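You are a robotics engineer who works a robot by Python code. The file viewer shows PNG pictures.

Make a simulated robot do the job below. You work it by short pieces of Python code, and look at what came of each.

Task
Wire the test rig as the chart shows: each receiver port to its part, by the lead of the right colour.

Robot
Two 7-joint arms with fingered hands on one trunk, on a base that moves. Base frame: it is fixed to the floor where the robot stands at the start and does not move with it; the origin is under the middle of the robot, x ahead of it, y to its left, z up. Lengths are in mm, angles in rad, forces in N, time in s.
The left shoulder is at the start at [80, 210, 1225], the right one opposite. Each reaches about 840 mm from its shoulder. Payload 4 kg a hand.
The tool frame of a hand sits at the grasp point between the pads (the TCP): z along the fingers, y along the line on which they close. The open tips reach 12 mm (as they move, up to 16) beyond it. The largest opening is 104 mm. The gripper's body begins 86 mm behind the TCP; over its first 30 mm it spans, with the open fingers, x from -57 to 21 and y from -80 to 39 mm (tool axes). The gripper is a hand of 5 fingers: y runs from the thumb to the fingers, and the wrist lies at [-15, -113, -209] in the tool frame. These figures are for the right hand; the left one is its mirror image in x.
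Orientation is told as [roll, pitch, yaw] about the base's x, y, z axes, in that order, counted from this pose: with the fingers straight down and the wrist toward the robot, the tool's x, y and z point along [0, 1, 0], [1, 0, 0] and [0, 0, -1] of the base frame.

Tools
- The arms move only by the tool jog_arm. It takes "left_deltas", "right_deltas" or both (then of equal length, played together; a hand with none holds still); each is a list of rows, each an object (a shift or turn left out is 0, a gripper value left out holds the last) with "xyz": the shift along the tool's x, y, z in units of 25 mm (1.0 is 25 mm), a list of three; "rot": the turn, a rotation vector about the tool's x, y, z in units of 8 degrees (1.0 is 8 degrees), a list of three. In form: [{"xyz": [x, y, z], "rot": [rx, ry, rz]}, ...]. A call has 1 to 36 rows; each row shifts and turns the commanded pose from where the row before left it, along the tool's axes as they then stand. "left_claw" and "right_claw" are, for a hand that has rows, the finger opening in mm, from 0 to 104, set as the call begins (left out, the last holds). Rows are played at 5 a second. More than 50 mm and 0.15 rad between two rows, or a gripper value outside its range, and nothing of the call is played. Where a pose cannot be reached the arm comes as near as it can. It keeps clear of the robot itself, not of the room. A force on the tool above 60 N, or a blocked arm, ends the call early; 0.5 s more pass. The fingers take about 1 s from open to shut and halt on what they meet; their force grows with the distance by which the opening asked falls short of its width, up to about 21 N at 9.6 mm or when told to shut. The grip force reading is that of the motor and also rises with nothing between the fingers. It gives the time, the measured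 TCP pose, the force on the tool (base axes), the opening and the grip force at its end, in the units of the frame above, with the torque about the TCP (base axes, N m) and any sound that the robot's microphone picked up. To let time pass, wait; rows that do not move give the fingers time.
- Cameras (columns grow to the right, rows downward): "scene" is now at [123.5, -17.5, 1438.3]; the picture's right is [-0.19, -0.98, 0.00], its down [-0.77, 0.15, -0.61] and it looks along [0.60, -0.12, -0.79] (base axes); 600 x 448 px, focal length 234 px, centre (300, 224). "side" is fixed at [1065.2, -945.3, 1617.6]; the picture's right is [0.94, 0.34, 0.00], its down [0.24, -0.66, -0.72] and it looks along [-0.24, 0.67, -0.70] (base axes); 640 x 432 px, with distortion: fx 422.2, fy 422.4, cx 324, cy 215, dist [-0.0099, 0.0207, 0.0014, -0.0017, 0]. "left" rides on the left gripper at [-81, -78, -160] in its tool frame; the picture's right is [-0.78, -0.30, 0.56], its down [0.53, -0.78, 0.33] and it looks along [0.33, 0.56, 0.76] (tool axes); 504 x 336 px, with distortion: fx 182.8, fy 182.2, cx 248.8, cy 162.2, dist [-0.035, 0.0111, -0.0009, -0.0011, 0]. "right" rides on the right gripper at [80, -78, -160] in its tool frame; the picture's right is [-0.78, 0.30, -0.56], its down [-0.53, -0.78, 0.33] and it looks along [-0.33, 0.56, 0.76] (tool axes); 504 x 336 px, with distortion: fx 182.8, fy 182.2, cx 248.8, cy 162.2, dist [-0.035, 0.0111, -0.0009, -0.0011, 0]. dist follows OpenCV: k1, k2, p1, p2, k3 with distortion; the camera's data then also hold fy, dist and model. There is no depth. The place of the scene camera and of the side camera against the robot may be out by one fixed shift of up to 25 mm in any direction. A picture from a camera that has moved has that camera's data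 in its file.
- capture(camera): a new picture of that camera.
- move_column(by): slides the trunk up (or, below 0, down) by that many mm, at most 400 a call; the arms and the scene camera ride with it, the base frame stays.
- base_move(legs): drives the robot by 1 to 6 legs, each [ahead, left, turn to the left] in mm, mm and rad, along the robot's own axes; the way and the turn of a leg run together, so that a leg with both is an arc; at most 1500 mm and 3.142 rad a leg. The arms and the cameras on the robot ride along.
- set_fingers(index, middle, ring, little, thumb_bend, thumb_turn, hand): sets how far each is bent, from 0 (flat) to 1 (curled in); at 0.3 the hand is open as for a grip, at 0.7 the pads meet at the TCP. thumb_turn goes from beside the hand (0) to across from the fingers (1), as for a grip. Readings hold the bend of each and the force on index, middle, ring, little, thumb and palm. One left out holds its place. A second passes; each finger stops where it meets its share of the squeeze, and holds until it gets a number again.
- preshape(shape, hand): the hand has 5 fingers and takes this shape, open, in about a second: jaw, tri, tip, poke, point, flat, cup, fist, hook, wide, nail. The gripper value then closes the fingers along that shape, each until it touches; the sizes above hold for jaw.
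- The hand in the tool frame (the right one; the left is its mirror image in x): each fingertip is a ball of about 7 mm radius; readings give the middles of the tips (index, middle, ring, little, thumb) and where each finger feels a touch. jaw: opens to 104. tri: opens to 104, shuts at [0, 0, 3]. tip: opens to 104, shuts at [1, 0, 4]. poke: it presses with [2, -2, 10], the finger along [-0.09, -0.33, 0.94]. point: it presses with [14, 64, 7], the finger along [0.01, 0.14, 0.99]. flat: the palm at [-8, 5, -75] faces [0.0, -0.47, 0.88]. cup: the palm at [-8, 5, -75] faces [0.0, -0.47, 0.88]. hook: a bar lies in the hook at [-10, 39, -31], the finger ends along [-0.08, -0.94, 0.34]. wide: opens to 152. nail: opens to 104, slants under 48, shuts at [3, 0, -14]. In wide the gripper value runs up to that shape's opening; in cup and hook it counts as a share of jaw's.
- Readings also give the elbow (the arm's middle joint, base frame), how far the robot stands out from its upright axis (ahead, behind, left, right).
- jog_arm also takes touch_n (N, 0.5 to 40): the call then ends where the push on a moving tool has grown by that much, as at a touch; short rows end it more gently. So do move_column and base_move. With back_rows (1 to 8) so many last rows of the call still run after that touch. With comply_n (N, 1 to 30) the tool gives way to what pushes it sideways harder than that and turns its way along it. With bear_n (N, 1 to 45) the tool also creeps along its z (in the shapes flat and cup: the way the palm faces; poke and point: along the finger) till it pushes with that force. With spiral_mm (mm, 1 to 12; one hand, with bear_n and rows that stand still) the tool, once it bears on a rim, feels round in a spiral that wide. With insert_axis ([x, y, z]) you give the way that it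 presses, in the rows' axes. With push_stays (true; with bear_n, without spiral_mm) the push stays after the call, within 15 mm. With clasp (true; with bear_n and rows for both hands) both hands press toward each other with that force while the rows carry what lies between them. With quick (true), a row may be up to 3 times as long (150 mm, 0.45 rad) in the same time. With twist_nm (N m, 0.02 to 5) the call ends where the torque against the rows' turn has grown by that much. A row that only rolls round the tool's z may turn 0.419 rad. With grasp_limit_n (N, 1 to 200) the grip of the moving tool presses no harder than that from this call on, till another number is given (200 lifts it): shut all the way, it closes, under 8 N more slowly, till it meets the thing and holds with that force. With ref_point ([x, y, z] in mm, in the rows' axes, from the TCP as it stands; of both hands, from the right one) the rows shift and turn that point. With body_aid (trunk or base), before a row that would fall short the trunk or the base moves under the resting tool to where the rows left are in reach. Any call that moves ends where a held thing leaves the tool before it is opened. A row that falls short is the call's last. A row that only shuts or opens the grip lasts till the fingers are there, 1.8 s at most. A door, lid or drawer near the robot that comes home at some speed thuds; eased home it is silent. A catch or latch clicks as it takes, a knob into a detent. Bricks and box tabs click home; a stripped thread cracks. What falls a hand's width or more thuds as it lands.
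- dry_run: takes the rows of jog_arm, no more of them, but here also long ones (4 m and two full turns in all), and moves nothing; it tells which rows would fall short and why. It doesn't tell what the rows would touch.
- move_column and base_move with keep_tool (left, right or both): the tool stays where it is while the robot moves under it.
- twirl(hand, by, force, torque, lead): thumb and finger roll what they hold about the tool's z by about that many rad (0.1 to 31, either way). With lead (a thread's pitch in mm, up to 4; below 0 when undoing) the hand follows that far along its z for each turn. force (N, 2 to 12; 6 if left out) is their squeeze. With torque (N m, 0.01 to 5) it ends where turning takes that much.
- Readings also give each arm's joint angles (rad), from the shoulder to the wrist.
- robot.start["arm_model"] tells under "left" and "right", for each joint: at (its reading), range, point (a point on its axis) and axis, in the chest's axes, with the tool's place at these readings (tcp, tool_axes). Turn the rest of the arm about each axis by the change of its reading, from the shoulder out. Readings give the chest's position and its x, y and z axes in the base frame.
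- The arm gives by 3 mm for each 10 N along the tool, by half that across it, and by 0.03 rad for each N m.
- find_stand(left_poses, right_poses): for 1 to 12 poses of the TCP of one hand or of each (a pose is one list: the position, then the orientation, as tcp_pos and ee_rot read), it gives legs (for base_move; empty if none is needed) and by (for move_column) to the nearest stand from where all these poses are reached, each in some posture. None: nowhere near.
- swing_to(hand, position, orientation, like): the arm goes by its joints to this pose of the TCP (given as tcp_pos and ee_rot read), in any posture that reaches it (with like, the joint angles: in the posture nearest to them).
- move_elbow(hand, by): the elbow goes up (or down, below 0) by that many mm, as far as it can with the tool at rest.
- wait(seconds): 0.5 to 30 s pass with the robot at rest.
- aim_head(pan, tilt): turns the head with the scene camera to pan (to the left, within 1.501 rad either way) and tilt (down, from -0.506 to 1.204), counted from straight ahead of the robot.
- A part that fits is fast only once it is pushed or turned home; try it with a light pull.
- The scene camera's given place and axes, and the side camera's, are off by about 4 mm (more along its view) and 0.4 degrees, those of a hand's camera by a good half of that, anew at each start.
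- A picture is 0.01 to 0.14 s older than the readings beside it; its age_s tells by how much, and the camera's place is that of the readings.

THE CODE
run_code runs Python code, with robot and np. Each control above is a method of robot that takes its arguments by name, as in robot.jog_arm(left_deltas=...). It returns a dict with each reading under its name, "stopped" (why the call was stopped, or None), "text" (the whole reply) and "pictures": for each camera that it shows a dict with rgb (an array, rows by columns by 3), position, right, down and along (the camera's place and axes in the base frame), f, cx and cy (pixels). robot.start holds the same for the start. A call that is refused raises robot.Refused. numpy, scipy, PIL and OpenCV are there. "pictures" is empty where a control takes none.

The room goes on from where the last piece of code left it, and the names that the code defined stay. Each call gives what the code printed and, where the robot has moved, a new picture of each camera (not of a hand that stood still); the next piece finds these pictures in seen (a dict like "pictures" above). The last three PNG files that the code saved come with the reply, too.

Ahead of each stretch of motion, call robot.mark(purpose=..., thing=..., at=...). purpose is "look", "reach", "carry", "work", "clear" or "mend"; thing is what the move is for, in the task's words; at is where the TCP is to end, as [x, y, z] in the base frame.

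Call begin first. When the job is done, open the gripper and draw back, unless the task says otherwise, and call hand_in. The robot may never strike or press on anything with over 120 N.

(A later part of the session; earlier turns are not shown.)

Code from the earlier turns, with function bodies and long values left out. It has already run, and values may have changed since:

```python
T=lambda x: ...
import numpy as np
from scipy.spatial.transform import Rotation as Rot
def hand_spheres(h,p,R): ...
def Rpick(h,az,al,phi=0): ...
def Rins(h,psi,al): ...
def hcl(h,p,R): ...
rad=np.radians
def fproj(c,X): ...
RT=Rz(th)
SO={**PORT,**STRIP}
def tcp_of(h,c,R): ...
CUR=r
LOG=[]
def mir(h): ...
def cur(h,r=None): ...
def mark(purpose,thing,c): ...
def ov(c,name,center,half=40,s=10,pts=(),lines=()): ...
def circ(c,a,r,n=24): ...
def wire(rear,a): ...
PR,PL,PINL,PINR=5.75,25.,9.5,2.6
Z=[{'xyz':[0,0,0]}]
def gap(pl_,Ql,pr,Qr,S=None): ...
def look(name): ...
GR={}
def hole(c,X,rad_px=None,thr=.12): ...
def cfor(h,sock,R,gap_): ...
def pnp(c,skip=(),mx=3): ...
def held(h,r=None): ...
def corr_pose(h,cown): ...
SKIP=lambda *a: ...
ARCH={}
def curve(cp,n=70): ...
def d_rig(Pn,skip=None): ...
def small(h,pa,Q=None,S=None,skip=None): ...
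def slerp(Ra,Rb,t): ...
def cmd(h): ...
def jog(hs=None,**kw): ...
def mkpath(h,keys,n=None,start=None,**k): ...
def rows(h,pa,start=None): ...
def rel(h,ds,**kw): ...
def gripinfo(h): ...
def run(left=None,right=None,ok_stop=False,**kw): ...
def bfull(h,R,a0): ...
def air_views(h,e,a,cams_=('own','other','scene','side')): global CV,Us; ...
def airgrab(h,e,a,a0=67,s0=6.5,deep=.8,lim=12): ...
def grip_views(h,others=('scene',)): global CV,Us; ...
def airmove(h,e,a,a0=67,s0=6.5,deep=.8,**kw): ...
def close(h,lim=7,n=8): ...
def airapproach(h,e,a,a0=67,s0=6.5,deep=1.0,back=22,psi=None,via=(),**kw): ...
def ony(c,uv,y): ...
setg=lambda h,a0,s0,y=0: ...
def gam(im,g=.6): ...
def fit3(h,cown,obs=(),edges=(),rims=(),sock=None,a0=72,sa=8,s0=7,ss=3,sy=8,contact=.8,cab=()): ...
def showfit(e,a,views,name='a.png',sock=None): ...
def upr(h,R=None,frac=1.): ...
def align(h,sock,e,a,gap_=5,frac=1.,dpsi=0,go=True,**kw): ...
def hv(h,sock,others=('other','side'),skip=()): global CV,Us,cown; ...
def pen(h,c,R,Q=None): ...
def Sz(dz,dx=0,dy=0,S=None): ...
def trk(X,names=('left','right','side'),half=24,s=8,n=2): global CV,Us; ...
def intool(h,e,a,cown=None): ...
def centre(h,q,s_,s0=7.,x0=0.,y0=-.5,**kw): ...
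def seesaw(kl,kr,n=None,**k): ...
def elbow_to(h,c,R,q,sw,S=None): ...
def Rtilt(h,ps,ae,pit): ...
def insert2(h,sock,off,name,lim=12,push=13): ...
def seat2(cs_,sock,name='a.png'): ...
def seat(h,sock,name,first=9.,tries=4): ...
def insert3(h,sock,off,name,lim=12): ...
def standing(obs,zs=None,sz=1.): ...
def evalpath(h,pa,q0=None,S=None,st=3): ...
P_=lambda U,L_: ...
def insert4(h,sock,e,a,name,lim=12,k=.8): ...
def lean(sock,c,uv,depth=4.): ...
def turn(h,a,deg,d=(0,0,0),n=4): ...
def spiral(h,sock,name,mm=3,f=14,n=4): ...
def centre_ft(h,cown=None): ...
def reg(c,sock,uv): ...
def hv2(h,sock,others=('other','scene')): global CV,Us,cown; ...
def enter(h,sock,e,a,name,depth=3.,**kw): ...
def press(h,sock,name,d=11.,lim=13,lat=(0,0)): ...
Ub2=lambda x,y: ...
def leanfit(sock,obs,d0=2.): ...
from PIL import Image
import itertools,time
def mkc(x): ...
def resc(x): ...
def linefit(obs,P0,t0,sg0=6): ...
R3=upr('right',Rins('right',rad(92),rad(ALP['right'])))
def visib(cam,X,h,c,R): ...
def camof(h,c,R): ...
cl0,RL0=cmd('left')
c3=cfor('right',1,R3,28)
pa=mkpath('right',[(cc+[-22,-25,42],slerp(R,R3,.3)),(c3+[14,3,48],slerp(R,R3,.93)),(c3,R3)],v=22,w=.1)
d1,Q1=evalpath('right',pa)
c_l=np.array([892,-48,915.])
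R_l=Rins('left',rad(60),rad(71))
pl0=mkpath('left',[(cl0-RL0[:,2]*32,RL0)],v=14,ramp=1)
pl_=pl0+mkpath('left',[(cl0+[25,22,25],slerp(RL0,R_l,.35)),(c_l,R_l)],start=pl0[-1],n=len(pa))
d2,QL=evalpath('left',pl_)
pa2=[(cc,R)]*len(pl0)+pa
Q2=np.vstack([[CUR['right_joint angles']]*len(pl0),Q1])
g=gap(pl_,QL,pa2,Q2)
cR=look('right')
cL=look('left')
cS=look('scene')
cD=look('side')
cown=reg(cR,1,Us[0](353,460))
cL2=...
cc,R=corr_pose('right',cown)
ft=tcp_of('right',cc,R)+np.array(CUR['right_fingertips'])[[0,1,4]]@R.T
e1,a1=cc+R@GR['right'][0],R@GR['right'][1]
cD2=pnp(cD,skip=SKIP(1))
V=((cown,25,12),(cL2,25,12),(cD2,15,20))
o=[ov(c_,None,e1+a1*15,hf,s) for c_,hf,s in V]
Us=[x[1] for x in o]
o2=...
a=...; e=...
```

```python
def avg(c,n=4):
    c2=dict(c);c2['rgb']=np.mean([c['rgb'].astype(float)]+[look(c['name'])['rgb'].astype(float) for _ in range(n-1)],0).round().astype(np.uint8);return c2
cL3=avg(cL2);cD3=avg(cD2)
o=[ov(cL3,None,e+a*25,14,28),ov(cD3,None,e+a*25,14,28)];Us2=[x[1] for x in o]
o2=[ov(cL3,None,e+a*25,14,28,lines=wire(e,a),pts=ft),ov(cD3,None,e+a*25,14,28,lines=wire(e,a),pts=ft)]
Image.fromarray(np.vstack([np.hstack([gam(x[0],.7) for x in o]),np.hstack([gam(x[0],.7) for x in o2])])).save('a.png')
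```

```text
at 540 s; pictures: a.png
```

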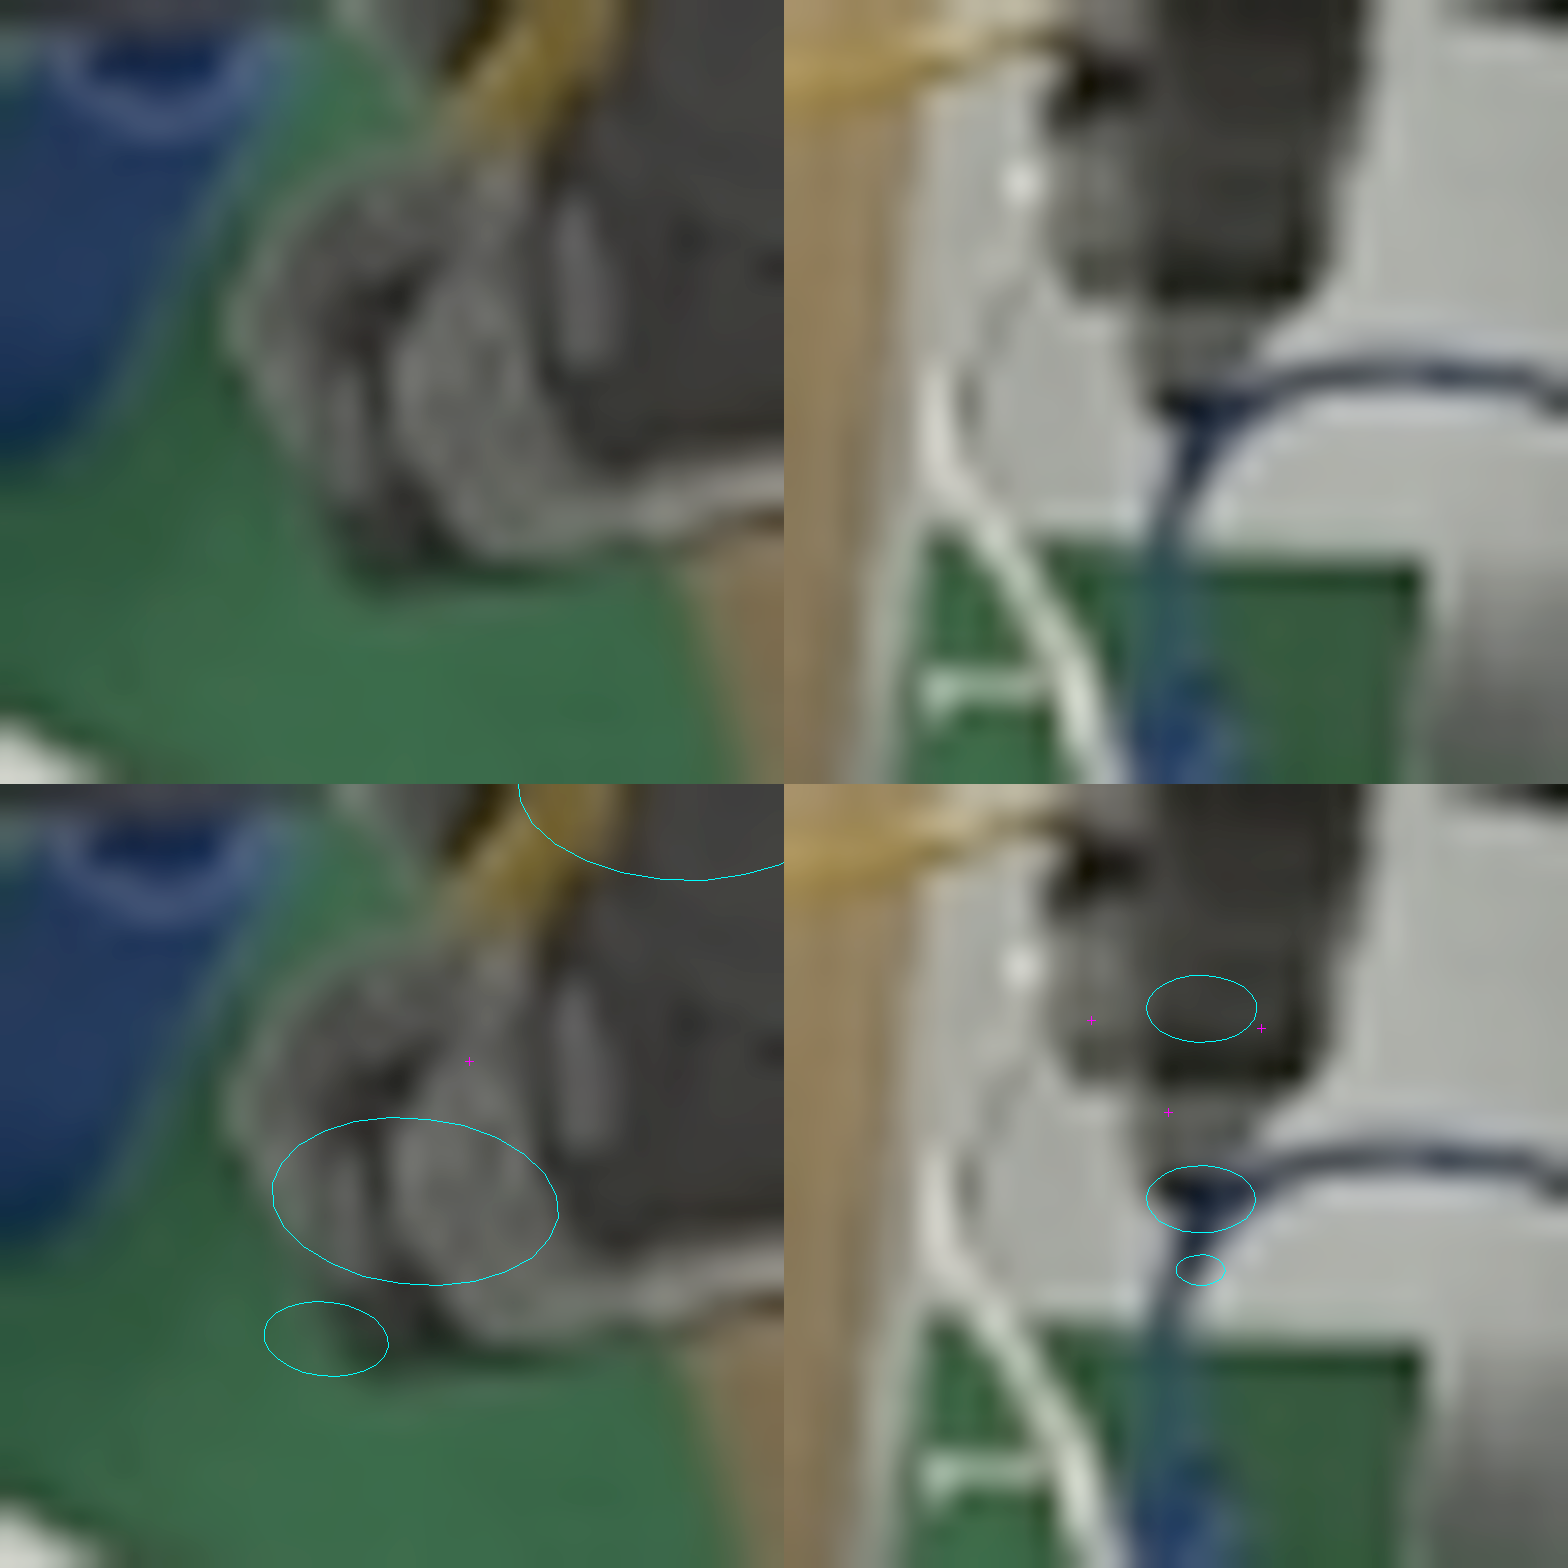

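```python
r,F,d=enter('right',1,e+[-.7,.2,0],a,'yellow',depth=3.)
cR=look('right');cL=look('left');cD=look('side')
e1,a1=held('right')
V=((cR,25,12),(cL,25,12),(cD,15,20))
o=[ov(c_,None,e1+a1*15,hf,s) for c_,hf,s in V];Us=[x[1] for x in o]
Image.fromarray(np.hstack([gam(x[0],.6) for x in o])).save('a.png');gripinfo('right');print(cur('right')[0]-SO[1])
```

```text
enter: stopped  depth 2.2 F [-0.   0.6  1.5] [4.2, 4.7, 0.0, 0.0, 6.8, 0.0]
  tips [[8.8, 7.9, 4.5], [-9.1, 9.6, 3.1], [-0.1, -8.7, 1.3]] touch [[4.4, 5.6, 2.8], [-5.9, 6.6, 5.1], None, None, [-1.3, -3.6, 3.0]] [4.2, 4.7, 0.0, 0.0, 6.8, 0.0]
[-0.26 -1.6  26.09]
at 545 s; pictures: scene, right, side, a.png
```

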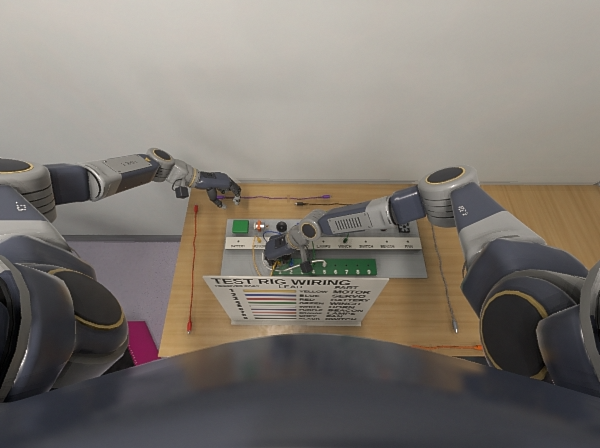

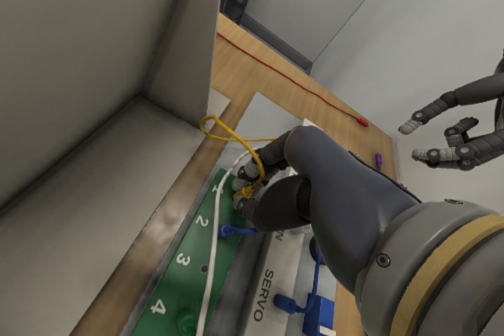

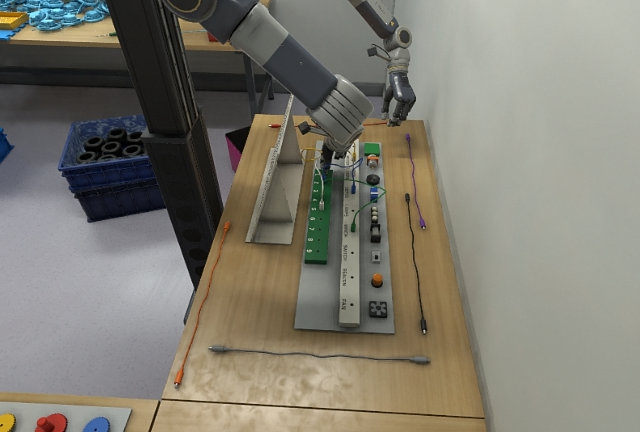

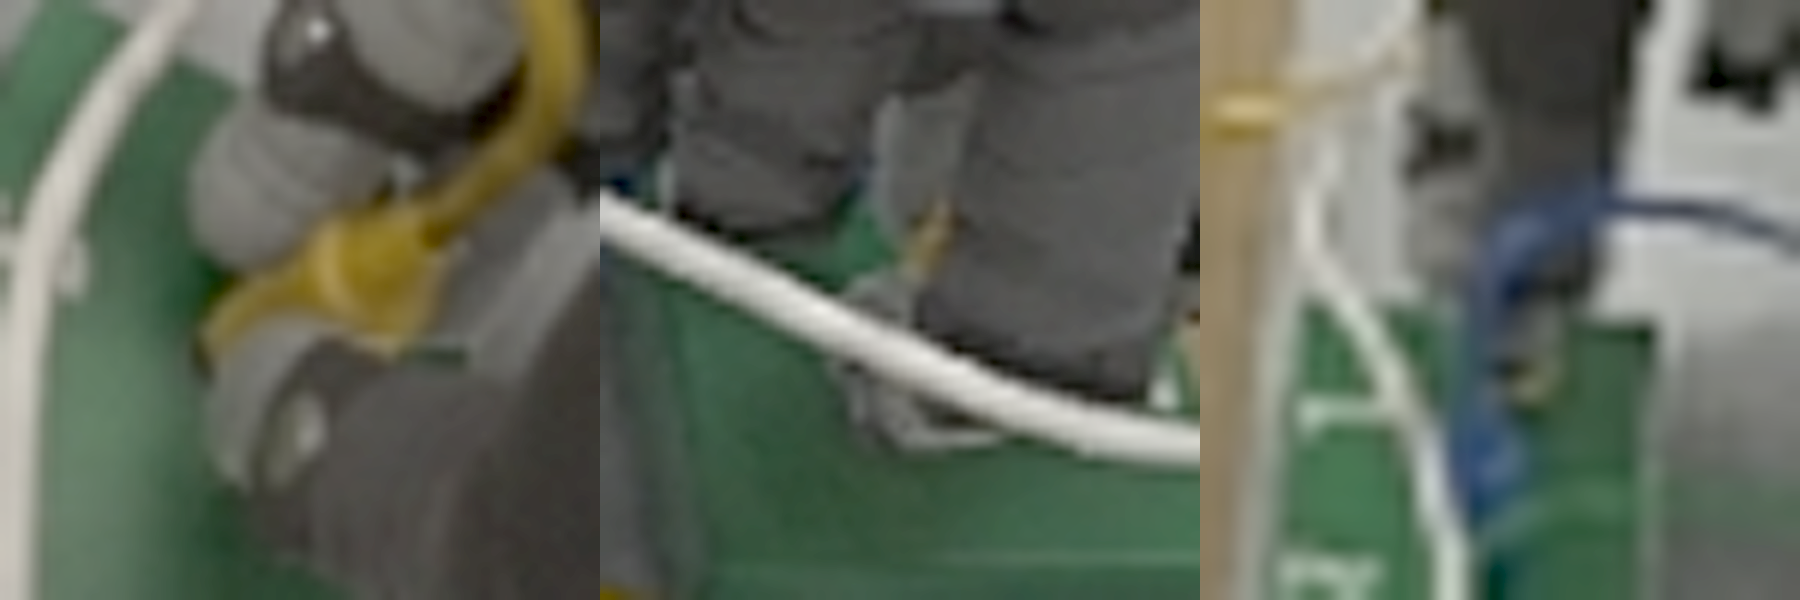

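```python
cR=avg(cR);cD=avg(cD)
uv3=hole(cR,SO[3]);print(uv3,fproj(cR,RT@SO[3]))
o=[ov(cR,None,e1+a1*15,18,22),ov(cR,None,SO[3],18,22,pts=[SO[3]]),ov(pnp(cD,skip=SKIP(1)),None,SO[1]+[0,0,10],12,33,lines=wire(SO[1]+[0,0,31],[0,0,-1]))];Us=[x[1] for x in o]
Image.fromarray(np.hstack([gam(x[0],.55) for x in o])).save('a.png')
```

```text
None [202.67 266.9 ]
side holes 8 shift [-0.4  1.1 -0.6] [ 0.3 -0.4 -0.1] rms 0.06
at 545 s; pictures: none, as the robot has not moved
```

```python
Image.fromarray(np.hstack([gam(x[0],.55) for x in o])).save('b.png');print([x[0].shape for x in o])
```

```text
[(792, 792, 3), (792, 792, 3), (792, 792, 3)]
at 545 s; pictures: none, as the robot has not moved
```

```python
import os;print(os.getcwd(),[(f,os.path.getsize(f)) for f in os.listdir('.') if f.endswith('.png')][:10])
Image.fromarray(np.hstack([gam(x[0],.55) for x in o])).resize((1782,594),Image.LANCZOS).save('c.png')
```

```text
/workdir/runs/start0 [('a.png', 749886), ('c.png', 253383), ('b.png', 749886)]
at 545 s; pictures: c.png
```

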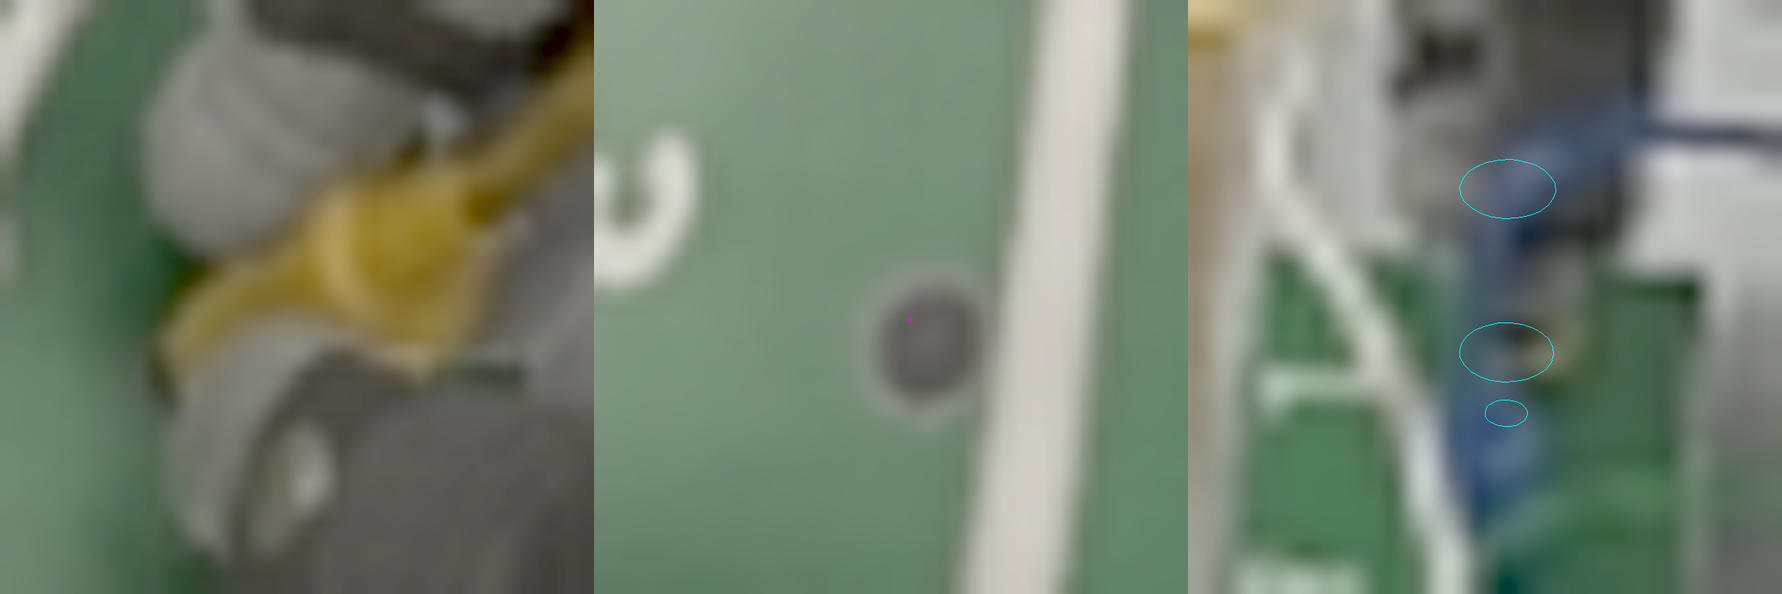

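```python
k=792/594
cown=reg(cR,3,Us[1](332*k,344*k))
e,a=fit3('right',cown,obs=[(cown,Us[0](402*k,266*k),0,.3)],rims=[(cown,Us[0](160*k,360*k),PL,.3),(cown,Us[0](178*k,310*k),PL,.3),(cown,Us[0](215*k,272*k),PL,.3)],sock=1,a0=80,sa=6,s0=8,ss=2,sy=5,contact=1.)
cD2=pnp(cD,skip=SKIP(1))
showfit(e,a,((cown,18,16),(cD2,12,24)),sock=1);print(centre_ft('right',cown)-SO[1],e-SO[1])
```

```text
reg shift [-1.4  0.8 -0.3]
right alpha 82.4 ay 1.4 s 7.2 rear(tool) [-1.6  1.3 -4.1] a [-0.05 -0.01 -1.  ] tip-hole [-0.   0.5 -1.6] sd [0.4 0.7 1.2] 
  res [-0.3 -0.6  0.8 -1.1  0.4  2.6  0.5 -0.1 -0.4  0.4  0.3]
side holes 8 shift [-0.4  1.1 -0.6] [ 0.3 -0.4 -0.1] rms 0.06
[-0.43  1.7  26.09] [ 1.69  0.89 32.81]
at 545 s; pictures: a.png
```

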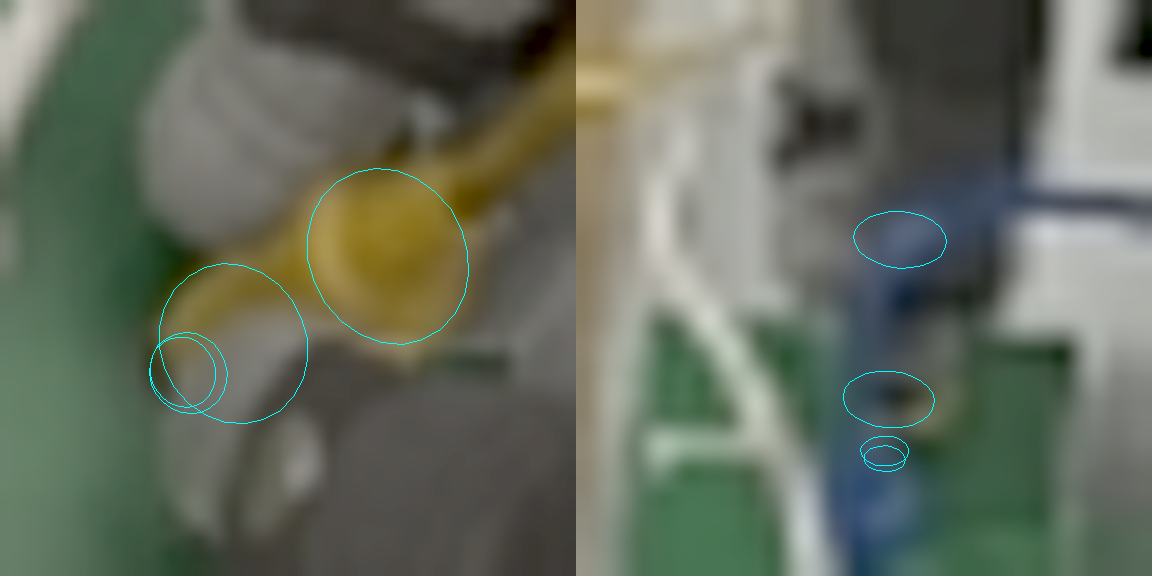

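```python
r=rel('right',[[-.35,-.5,-.3]]*2+[[0,0,-.5]]*2+[[0,0,0]]*3,hs=(),touch_n=4)
print(r['stopped'],T(r['right_ft_force']).round(1),cur('right')[0]-SO[1]);gripinfo('right')
cR=avg(look('right'));e1,a1=held('right')
o=[ov(cR,None,e1+a1*15,18,16),ov(cR,None,SO[3],18,16,pts=[SO[3]]),ov(pnp(avg(look('side')),skip=SKIP(1)),None,SO[1]+[0,0,10],12,24,lines=wire(SO[1]+[0,0,31],[0,0,-1]))];Us=[x[1] for x in o]
Image.fromarray(np.hstack([gam(x[0],.55) for x in o])).save('a.png')
```

```text
None [0.3 1.4 2.6] [-1.6  -3.28 24.39]
  tips [[8.8, 7.9, 4.5], [-9.0, 11.2, 4.5], [-1.4, -7.9, 2.1]] touch [[5.2, 6.3, 3.0], [-5.9, 7.9, 6.6], None, None, [-1.1, -3.2, 2.0]] [4.5, 5.7, 0.0, 0.0, 6.4, 0.0]
side holes 8 shift [-0.4  1.1 -0.6] [ 0.3 -0.4 -0. ] rms 0.06
at 546 s; pictures: scene, side, a.png
```

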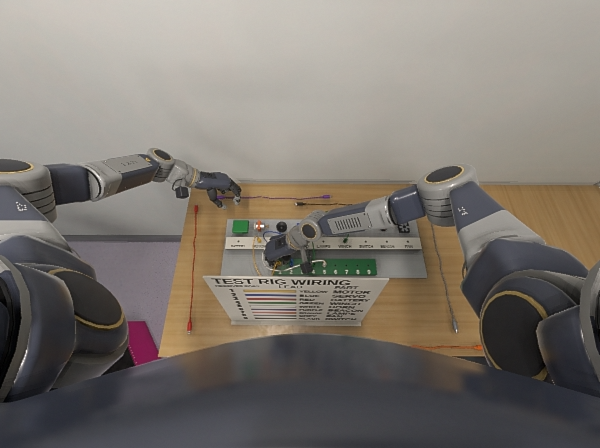

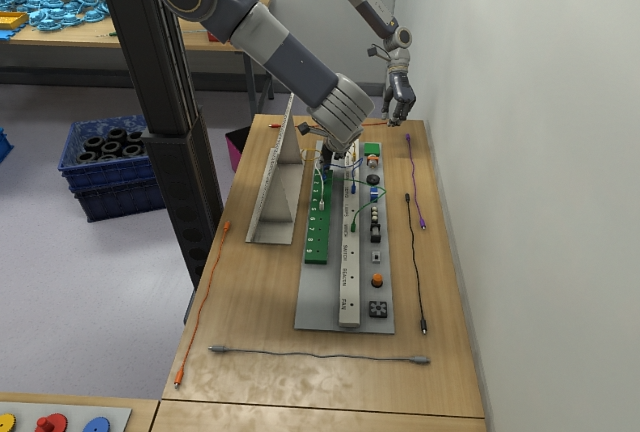

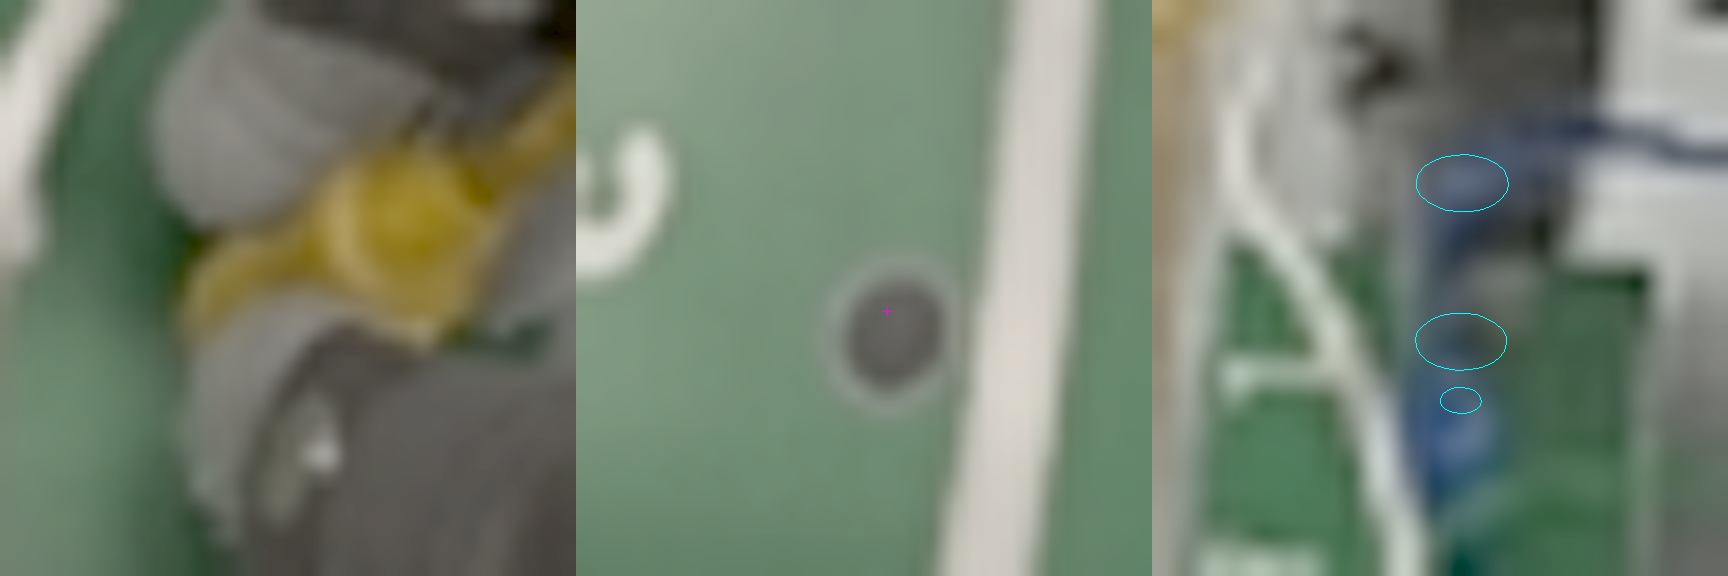

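```python
cown=reg(cR,3,Us[1](892-576,332))
e,a=fit3('right',cown,obs=[(cown,Us[0](412,240),0,.3)],rims=[(cown,Us[0](183,325),PL,.3),(cown,Us[0](195,280),PL,.3),(cown,Us[0](232,243),PL,.3)],sock=1,a0=80,sa=6,s0=7.5,ss=2,sy=5,contact=1.)
print(centre_ft('right',cown)-SO[1],e-SO[1]);print(T(CUR['right_ft_force']),CUR['right_ft_torque'] if 'right_ft_torque' in CUR else [k for k in CUR if k.startswith('right')])
print([np.round(T(l[2]['right_ft_force']),1).tolist() for l in LOG[-10:]])
print(r['text'][:1500])
```

```text
reg shift [-0.8  0.9 -0.2]
right alpha 81.8 ay 2.7 s 8.3 rear(tool) [-1.1  2.2 -5.2] a [-0.04  0.01 -1.  ] tip-hole [-0.7  0.6 -2.1] sd [0.4 0.7 1.2] 
  res [-0.4 -0.5  0.4 -0.6  0.1  3.   0.6  0.5  0.4  0.3  0.5]
[-1.19  0.9  23.7 ] [ 0.71  0.2  32.42]
[0.31 1.37 2.6 ] ['right_tcp_pos', 'right_ee_rot', 'right_ft_force', 'right_mean force', 'right_torque', 'right_grip_width', 'right_finger_force', 'right_shape', 'right_bend', 'right_finger forces', 'right_fingertips', 'right_touch', 'right_joint angles', 'right_elbow', "right joints allow a turn about the tool's z of"]
[[-0.6, -0.5, -0.5], [-0.1, 0.2, 0.5], [-0.4, -0.2, 0.7], [0.5, -1.0, -0.3], [0.0, -0.5, -0.5], [-0.1, -0.6, 0.1], [-0.4, 0.5, -1.0], [0.1, -0.8, 0.6], [-0.0, 0.6, 1.5], [0.3, 1.4, 2.6]]
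clock: 546.1
left_tcp_pos: [869.0, 212.1, 919.6]
left_ee_rot: [-0.329, 0.0, -0.756]
left_ft_force: [-0.6, -0.5, 0.3]
left_mean force: [-0.16, -0.03, 0.1]
left_torque: [0.02, -0.01, -0.02]
left_grip_width: 25.8
left_finger_force: 0.0
left_shape: tri
left_bend: [0.6, 0.6, 0.95, 0.96, 0.6, 1.0]
left_finger forces: [0.1, 0.0, 0.0, 0.1, 0.1, 0.0]
left_fingertips: [[-8.9, 19.6, 4.3], [8.6, 20.2, 3.3], [24.9, -7.8, -54.5], [36.5, -9.7, -60.5], [-0.4, -21.3, 3.8]]
left_joint angles: [0.794, 1.182, -2.281, 0.85, -0.426, 0.866, 1.637]
left_elbow: [630.2, 335.7, 1326.4]
right_tcp_pos: [737.8, -5.6, 850.6]
right_ee_rot: [0.183, 0.035, 1.899]
right_ft_force: [-0.1, 1.4, 2.6]
right_mean force: [-0.2, 1.84, 2.34]
right_torque: [0.05, 0.01, -0.01]
right_grip_width: 5.0
right_finger_force: 7.0
right_shape: tri
right_bend: [0.69, 0.67, 1.0, 1.0, 0.68, 1.0]
right_finger forces: [4.5, 5.7, 0.0, 0.0, 6.4, 0.0]
right_fingertips: [[8.8, 7.9, 4.5], [-9.0, 11.2, 4.5], [-25.5, -4.9, -65.6], [-36.1, -5.9, -71.7], [-1.4, -7.9, 2.1]]
right_touch: [[5.2, 6.3, 3.0], [-5.9, 7.9, 6.6], -, -, [-1.1, -3.2, 2.0]]
right_joint angles: [0.199, 0.881, -2.19, 1.183, 1.726, -0.351, -0.742]
right_elbow: [871.0, -320.5, 1248.2]
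right joints allow a turn about the tool's z of: [0.0, -1.571]
trunk travel left (down, up): [-803.0, 37.0]
robot x, y, heading: [494.2, -149.9, 0.3]
stands out: [548.0, 270.0, 493.0, 347.0]
chest position: [499.6, -145.3, 1427.4]
chest axes: [[0.9561, 0.2929, -0.0026], [-0.2929, 0.9561, -0.0011
at 546 s; pictures: none, as the robot has not moved
```

```python
def MF(h): return T(np.array(CUR[h+'_mean force'])).round(2) if CUR.get(h+'_mean force') is not None else None
def turn2(h,F,k=1.7,d=(0,0,0),n=3):
    f=np.array([F[0],F[1],0.]);cc,R=cmd(h);w=np.cross([0,0,-1.],f);R2=Rot.from_rotvec(w*rad(k)).as_matrix()@R
    pa=[(cc+np.array(d)*j/n,slerp(R,R2,j/n)) for j in range(1,n+1)];pa+=pa[-1:]*3
    r=jog(hs=(),**{h+'_deltas':rows(h,pa)});print('turned %.1f'%(np.linalg.norm(w)*k),'MF',MF(h),'snap' in r['text'],'hcl',int(hcl(h,tcp_of(h,*pa[-1]),R2)),(cur(h)[0]).round(1));return r
print([None if l[2].get('right_mean force') is None else np.round(T(l[2]['right_mean force']),1).tolist() for l in LOG[-8:]])
r=turn2('right',MF('right'));gripinfo('right')
```

```text
[[0.0, 0.0, 0.2], None, None, [-0.1, 0.0, -0.2], [0.2, -0.0, -0.0], None, [-0.0, 0.3, 0.7], [0.3, 1.8, 2.3]]
turned 3.1 MF [0.   0.53 2.41] False hcl 6 [ 704.  -218.4  847. ]
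  tips [[8.8, 7.9, 4.5], [-9.0, 11.2, 4.5], [-1.4, -7.9, 2.1]] touch [[4.5, 6.4, 2.9], [-6.4, 7.2, 4.9], None, None, [-1.6, -2.5, 3.0]] [4.4, 4.9, 0.1, 0.0, 6.7, 0.0]
at 547 s; pictures: scene, right, side
```

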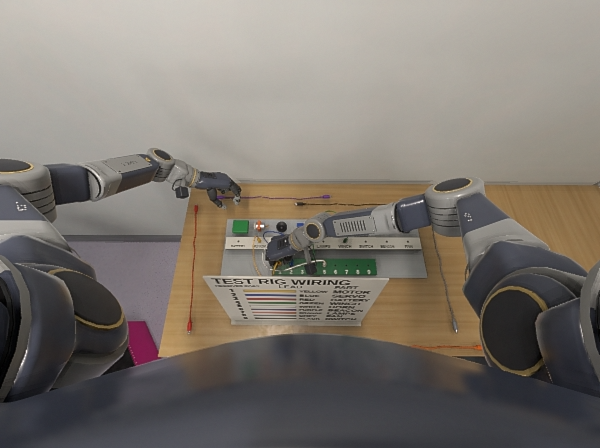

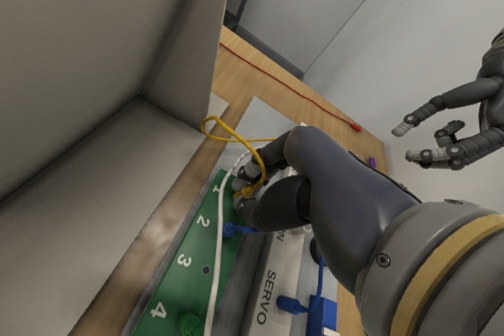

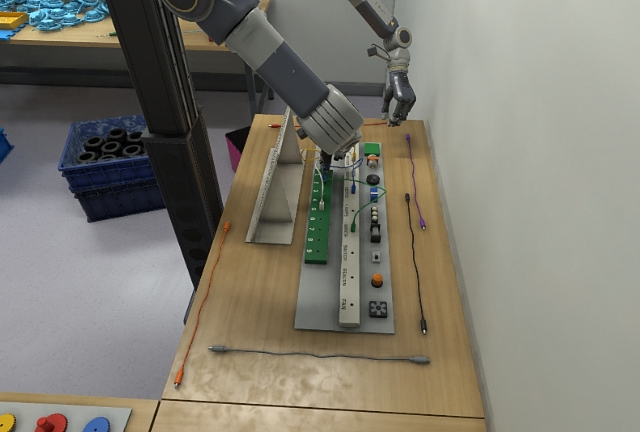

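```python
ok=press('right',1,'yellow',d=10.,lim=13,lat=(0,.4));print(MF('right'));gripinfo('right')
```

```text
no snap F [ 0.2 -2.6 19.6] z 20.0 [8.4, 8.9, 0.1, 0.1, 17.9, 0.0] 
[-0.07 -2.53 18.77]
  tips [[10.0, 7.1, 3.9], [-9.0, 11.2, 4.5], [-0.3, -5.8, 1.5]] touch [[4.8, 6.8, 3.5], [-5.6, 8.0, 4.4], None, None, [-0.1, -1.7, 2.9]] [8.4, 8.9, 0.1, 0.1, 17.9, 0.0]
at 550 s; pictures: scene, right, side
```

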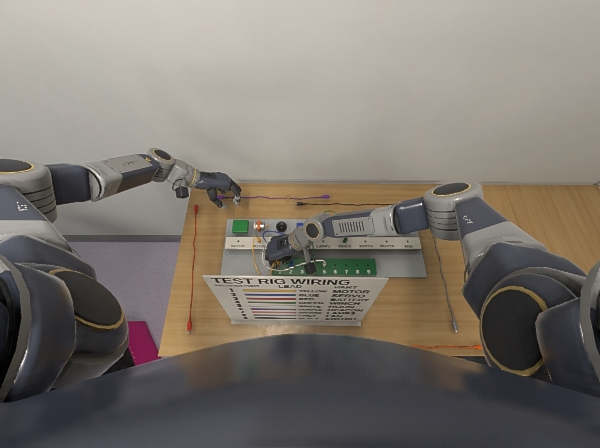

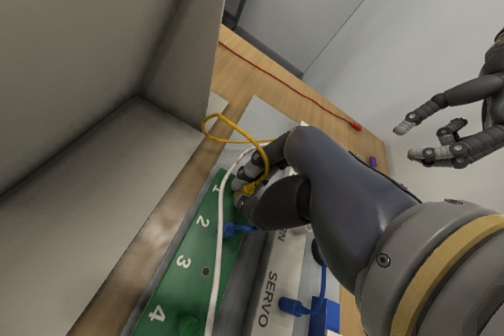

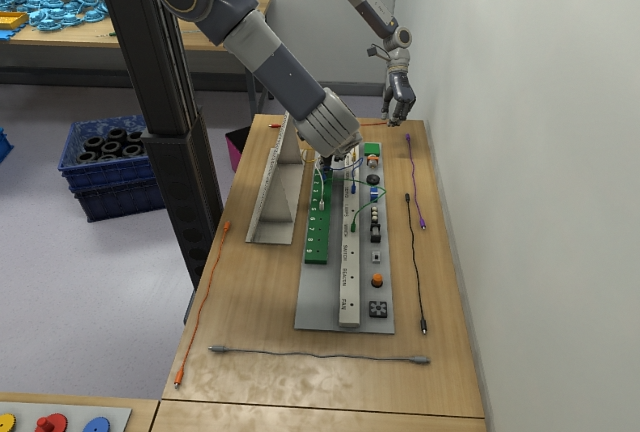

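```python
cR=avg(look('right'));e1,a1=held('right')
o=[ov(cR,None,e1+a1*15,18,16),ov(cR,None,SO[3],18,16,pts=[SO[3]]),ov(pnp(avg(look('side')),skip=SKIP(1)),None,SO[1]+[0,0,10],12,24,lines=wire(SO[1]+[0,0,31],[0,0,-1]))];Us=[x[1] for x in o]
Image.fromarray(np.hstack([gam(x[0],.55) for x in o])).save('a.png');print(CUR['right_torque'],cur('right')[0]-SO[1],cmd('right')[0]-SO[1])
```

```text
side holes 8 shift [-0.5  1.  -0.6] [ 0.3 -0.4 -0. ] rms 0.06
[0.01, 0.03, 0.04] [-0.54 -2.44 19.97] [-1.47 -2.57 14.23]
at 550 s; pictures: a.png
```

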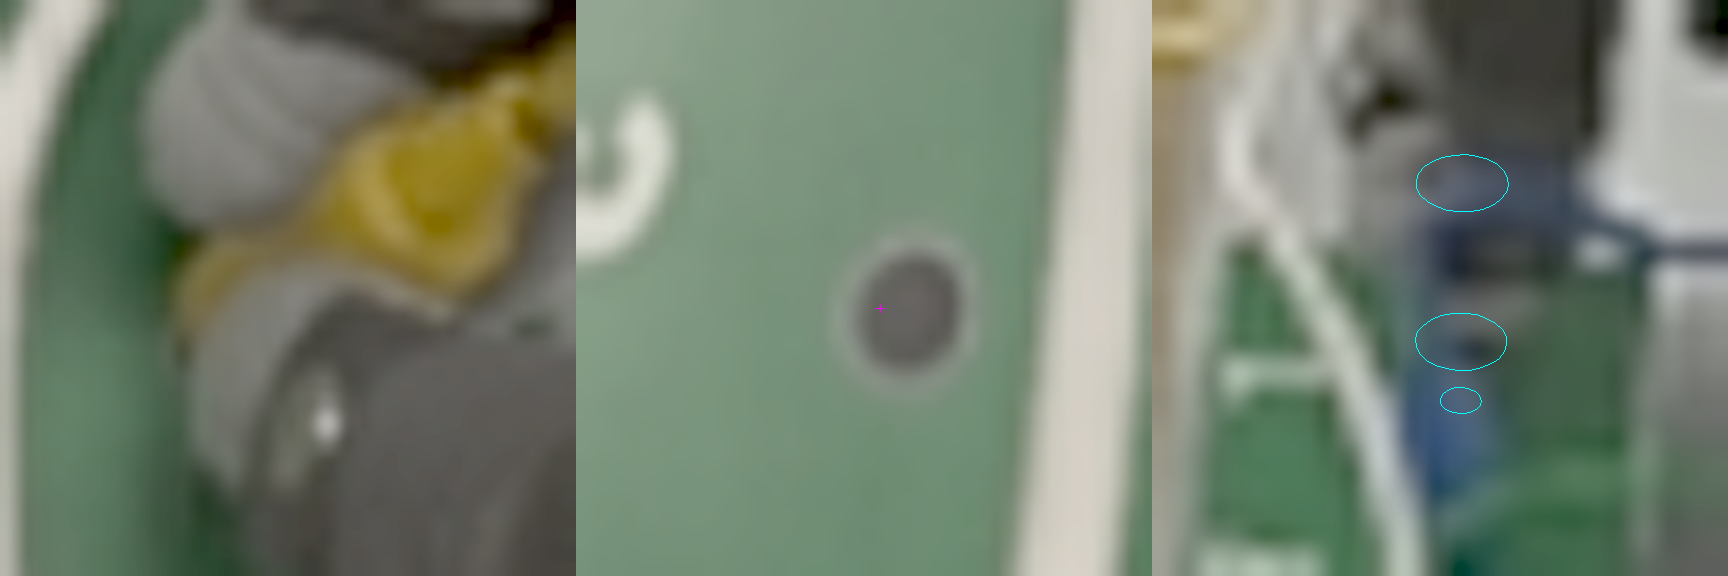

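```python
cown=reg(cR,3,Us[1](909-576,313))
e,a=fit3('right',cown,obs=[(cown,Us[0](440,203),0,.3)],rims=[(cown,Us[0](175,315),PL,.3),(cown,Us[0](190,270),PL,.3),(cown,Us[0](225,238),PL,.3)],sock=1,a0=82,sa=6,s0=10,ss=3,sy=6,contact=1.)
print(centre_ft('right',cown)-SO[1],e-SO[1]);showfit(e,a,((cown,18,16),),sock=1)
for dep in(2,3.5,5):
    print(dep,lean(1,cown,Us[0](440,203),dep))
```

```text
reg shift [-1.6 -0.3 -0.4]
right alpha 85.4 ay -3.9 s 13.2 rear(tool) [-0.9  4.6 -9.6] a [-0.09 -0.04 -1.  ] tip-hole [-1.7  0.1 -2. ] sd [0.4 0.7 1.1] 
  res [-0.4 -0.1  0.6 -0.8  0.1  2.   0.3  0.4  1.1  0.6 -0.6]
[-1.24  1.75 19.83] [ 1.31  1.61 32.35]
depth 2 rear-hole [ 1.4  1.6 32.4] a [-0.04 -0.05 -1.  ]
2 (array([ 706.81, -213.16,  855.3 ]), array([-0.04, -0.05, -1.  ]))
depth 3.5 rear-hole [ 1.9  2.5 30.9] a [-0.06 -0.07 -1.  ]
3.5 (array([ 707.28, -212.29,  853.72]), array([-0.05, -0.07, -1.  ]))
depth 5 rear-hole [ 2.4  3.4 29.3] a [-0.07 -0.1  -0.99]
5 (array([ 707.77, -211.39,  852.12]), array([-0.07, -0.1 , -0.99]))
at 550 s; pictures: a.png
```

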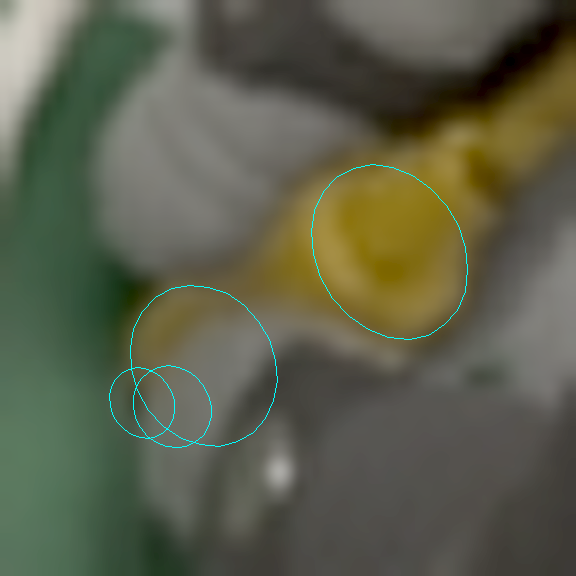

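```python
rr=[robot.capture(camera='right') for _ in range(6)]
print([k for k in rr[0] if k!='pictures'])
for x in rr: print(x.get('clock'),x.get('right_ft_force'),x.get('right_torque'),x.get('right_tcp_pos'))
```

```text
['stopped', 'text', 'taken']
None None None None
None None None None
None None None None
None None None None
None None None None
None None None None
at 550 s; pictures: none, as the robot has not moved
```

```python
mark('mend','yellow plug at port 1: ease off',SO[1]+[0,0,21])
r=rel('right',[[0,0,1.4]]*4+[[0,0,0]]*3,hs=(),grasp_limit_n=7);print(MF('right'),cur('right')[0]-SO[1]);gripinfo('right')
cRr,RRr=cur('right');QR=[np.array(CUR['right_joint angles'])]
CAMA=np.array([[.78,.30,-.56],[-.53,-.78,.33],[-.33,.56,.76]])
def camview(h,c,R,X):
    cam=camof(h,c,R);v=R.T@(X-cam)*mir(h);z=CAMA[2]@v
    return cam,(np.array([-.78,.30,-.56])@v/z*(1 if h=='right' else -1),CAMA[1]@v/z) if z>0 else (9,9)
cl0,RL0=cmd('left');out=[]
for azd,al_,ph in itertools.product([-110,-90,-70,-50,-30],[48,35],[0,-25]):
  R_l=Rpick('left',rad(azd),rad(al_),rad(ph))
  for x,y,z in itertools.product([800,840,880],[-220,-170,-120,-70],[875,900]):
    c_l=np.array([x,y,z],float);cam,uv=camview('left',c_l,R_l,SO[1]);v=cam-SO[1];dist=np.linalg.norm(v);el=np.degrees(np.arcsin(v[2]/dist))
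    if not(0.0<uv[0]<1.25 and abs(uv[1])<.8) or el>30 or el<8: continue
    vs=min(visib(cam,SO[1]+[0,0,zz],'right',cRr,RRr) for zz in(0,3))
    if vs<1: continue
    Pn,rs=hand_spheres('left',tcp_of('left',c_l,R_l),R_l)
    if hcl('left',tcp_of('left',c_l,R_l),R_l)<25 or (d_rig(Pn)-rs).min()<20 or pen('left',c_l,R_l): continue
    out.append((dist/np.sqrt(1+uv[0]**2+uv[1]**2),azd,al_,ph,c_l,R_l,el,np.degrees(np.arctan2(v[1],v[0])),uv,vs))
out.sort(key=lambda t:t[0]);print(len(out))
for t in out[:14]:
    pl_=mkpath('left',[(t[4],t[5])]);d2,QL=evalpath('left',pl_)
    print(int(t[0]),t[1:4],t[4],'el %d az %d'%t[6:8],np.round(t[8],2),round(t[9]),d2,len(pl_),gap(pl_,QL,[(cRr,RRr)],QR))
```

```text
[-0.55 -0.57  6.35] [-0.59 -2.66 20.37]
  tips [[7.9, 7.8, 3.9], [-9.0, 11.2, 4.5], [0.1, -6.7, 1.8]] touch [[4.2, 7.1, 4.4], [-6.5, 7.9, 3.4], None, None, [-1.0, -1.9, 3.5]] [8.4, 8.5, 0.0, 0.1, 8.3, 0.0]
230
139 (-30, 48, -25) [ 840. -220.  875.] el 21 az 79 [ 0.56 -0.54] 4 {'j2': 1.18, 'jm': 0.3, 'q6': 0.76, 'arm': 66, 'body': 118, 'hcl': 74, 'err': 0.0, 'dq': 0.14} 14 -7
139 (-30, 48, -25) [ 840. -220.  900.] el 28 az 79 [ 0.74 -0.51] 3 {'j2': 1.18, 'jm': 0.3, 'q6': 0.75, 'arm': 75, 'body': 129, 'hcl': 74, 'err': 0.0, 'dq': 0.14} 14 3
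154 (-30, 48, -25) [ 800. -220.  900.] el 28 az 93 [ 0.63 -0.23] 5 {'j2': 1.18, 'jm': 0.29, 'q6': 0.73, 'arm': 62, 'body': 135, 'hcl': 40, 'err': 0.0, 'dq': 0.14} 14 -19
161 (-30, 35, -25) [ 840. -220.  875.] el 29 az 73 [ 0.62 -0.42] 2 {'j2': 1.17, 'jm': 0.3, 'q6': 0.83, 'arm': 91, 'body': 129, 'hcl': 74, 'err': 0.0, 'dq': 0.13} 13 9
170 (-30, 48, -25) [ 880. -170.  875.] el 16 az 71 [ 0.51 -0.77] 5 {'j2': 1.17, 'jm': 0.3, 'q6': 0.82, 'arm': 91, 'body': 119, 'hcl': 73, 'err': 0.0, 'dq': 0.15} 14 51
170 (-30, 48, -25) [ 880. -170.  900.] el 21 az 71 [ 0.66 -0.74] 3 {'j2': 1.18, 'jm': 0.3, 'q6': 0.81, 'arm': 91, 'body': 131, 'hcl': 73, 'err': 0.0, 'dq': 0.14} 14 55
183 (-50, 48, -25) [ 880. -220.  875.] el 15 az 54 [ 0.47 -0.69] 4 {'j2': 1.17, 'jm': 0.05, 'q6': 0.87, 'arm': 77, 'body': 99, 'hcl': 73, 'err': 17.0, 'dq': 0.17} 15 47
183 (-50, 48, -25) [ 880. -220.  900.] el 21 az 54 [ 0.61 -0.67] 2 {'j2': 1.17, 'jm': 0.07, 'q6': 0.87, 'arm': 75, 'body': 103, 'hcl': 73, 'err': 0.0, 'dq': 0.14} 15 51
184 (-50, 48, -25) [ 840. -220.  875.] el 17 az 63 [ 0.43 -0.47] 4 {'j2': 1.17, 'jm': 0.21, 'q6': 0.87, 'arm': 76, 'body': 104, 'hcl': 74, 'err': 0.0, 'dq': 0.14} 15 9
184 (-50, 48, -25) [ 840. -220.  900.] el 23 az 63 [ 0.57 -0.45] 2 {'j2': 1.17, 'jm': 0.3, 'q6': 0.87, 'arm': 90, 'body': 122, 'hcl': 74, 'err': 0.0, 'dq': 0.13} 15 13
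185 (-30, 48, -25) [ 840. -170.  875.] el 16 az 82 [ 0.44 -0.51] 6 {'j2': 1.18, 'jm': 0.3, 'q6': 0.8, 'arm': 91, 'body': 128, 'hcl': 74, 'err': 0.0, 'dq': 0.14} 14 21
185 (-30, 48, -25) [ 840. -170.  900.] el 22 az 82 [ 0.57 -0.49] 4 {'j2': 1.18, 'jm': 0.3, 'q6': 0.79, 'arm': 91, 'body': 138, 'hcl': 74, 'err': 0.0, 'dq': 0.14} 14 22
185 (-50, 48, -25) [ 800. -220.  900.] el 24 az 74 [ 0.53 -0.24] 3 {'j2': 1.18, 'jm': 0.3, 'q6': 0.86, 'arm': 91, 'body': 131, 'hcl': 75, 'err': 0.0, 'dq': 0.13} 15 -17
197 (-30, 35, -25) [ 880. -170.  875.] el 22 az 67 [ 0.55 -0.6 ] 2 {'j2': 1.17, 'jm': 0.3, 'q6': 0.87, 'arm': 90, 'body': 127, 'hcl': 73, 'err': 0.0, 'dq': 0.14} 13 61
at 552 s; pictures: scene, side
```

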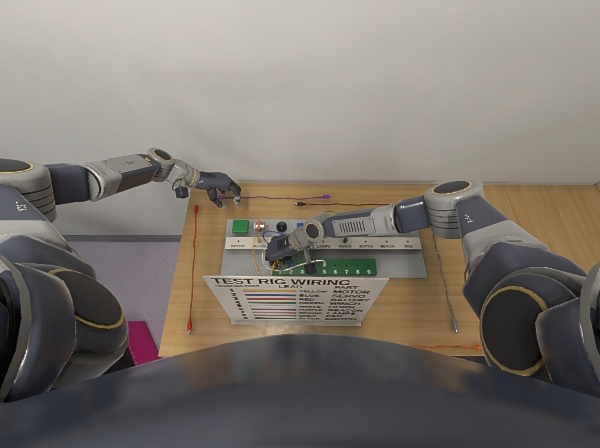

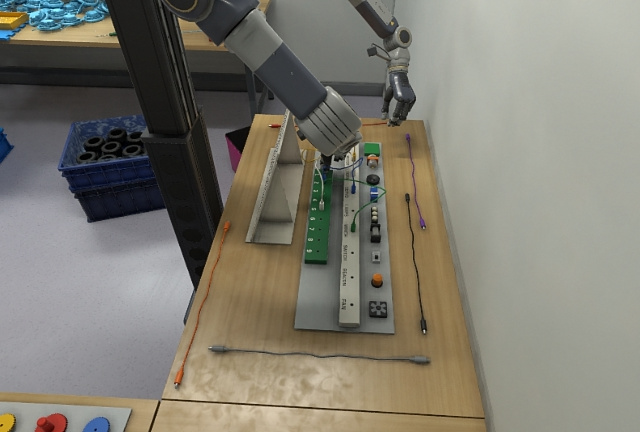

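```python
ARCH['yellow']=curve(np.array([(791,-138,848),(790,-138,875),(770,-139,893),(720,-140,890),(660,-150,885),(630,-175,888),(650,-205,905),(690,-214,900)],float),50)
R_l=Rpick('left',rad(-36),rad(48),rad(-25));c_l=np.array([880,-165,892.])
cam,uv=camview('left',c_l,R_l,SO[1]);print(cam.round(),uv)
pl_=mkpath('left',[(c_l,R_l)],v=24);d2,QL=evalpath('left',pl_);print(d2,gap(pl_,QL,[(cRr,RRr)],QR));small('left',pl_,QL)
assert d2['err']<1 and d2['hcl']>30 and gap(pl_,QL,[(cRr,RRr)],QR)>20 and not pen('left',c_l,R_l)
mark('look','yellow plug at port 1',c_l)
r=run(left=pl_);print(MF('right'))
cL=avg(look('left'));cR=avg(look('right'));e1,a1=held('right')
o=[ov(cL,None,SO[1]+[0,0,12],24,18),ov(cL,None,SO[1]+[0,0,12],24,18,lines=wire(e1,a1)+[circ(SO[1],[0,0,1],3)]+wire(SO[2]+[0,0,25],[0,0,-1])[:2])];Us=[x[1] for x in o]
Image.fromarray(np.hstack([gam(x[0],.6) for x in o])).save('a.png')
```

```text
[792.  12. 904.] (np.float64(0.538480850892653), np.float64(-0.6731137379922401))
{'j2': 1.17, 'jm': 0.3, 'q6': 0.85, 'arm': 90, 'body': 125, 'hcl': 73, 'err': 0.0, 'dq': 0.14} 60
  rig 53@13 table 83 {}
left c [ 881.1 -165.3  890.8] sw 71 jm 0.39 armcl 104 F [ 0.3  0.2 -0.5] w 25.8 ff [0.0, 0.1]
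  err {'left': [1.1, -0.3, -1.2]}
None
at 555 s; pictures: scene, left, side, a.png
```

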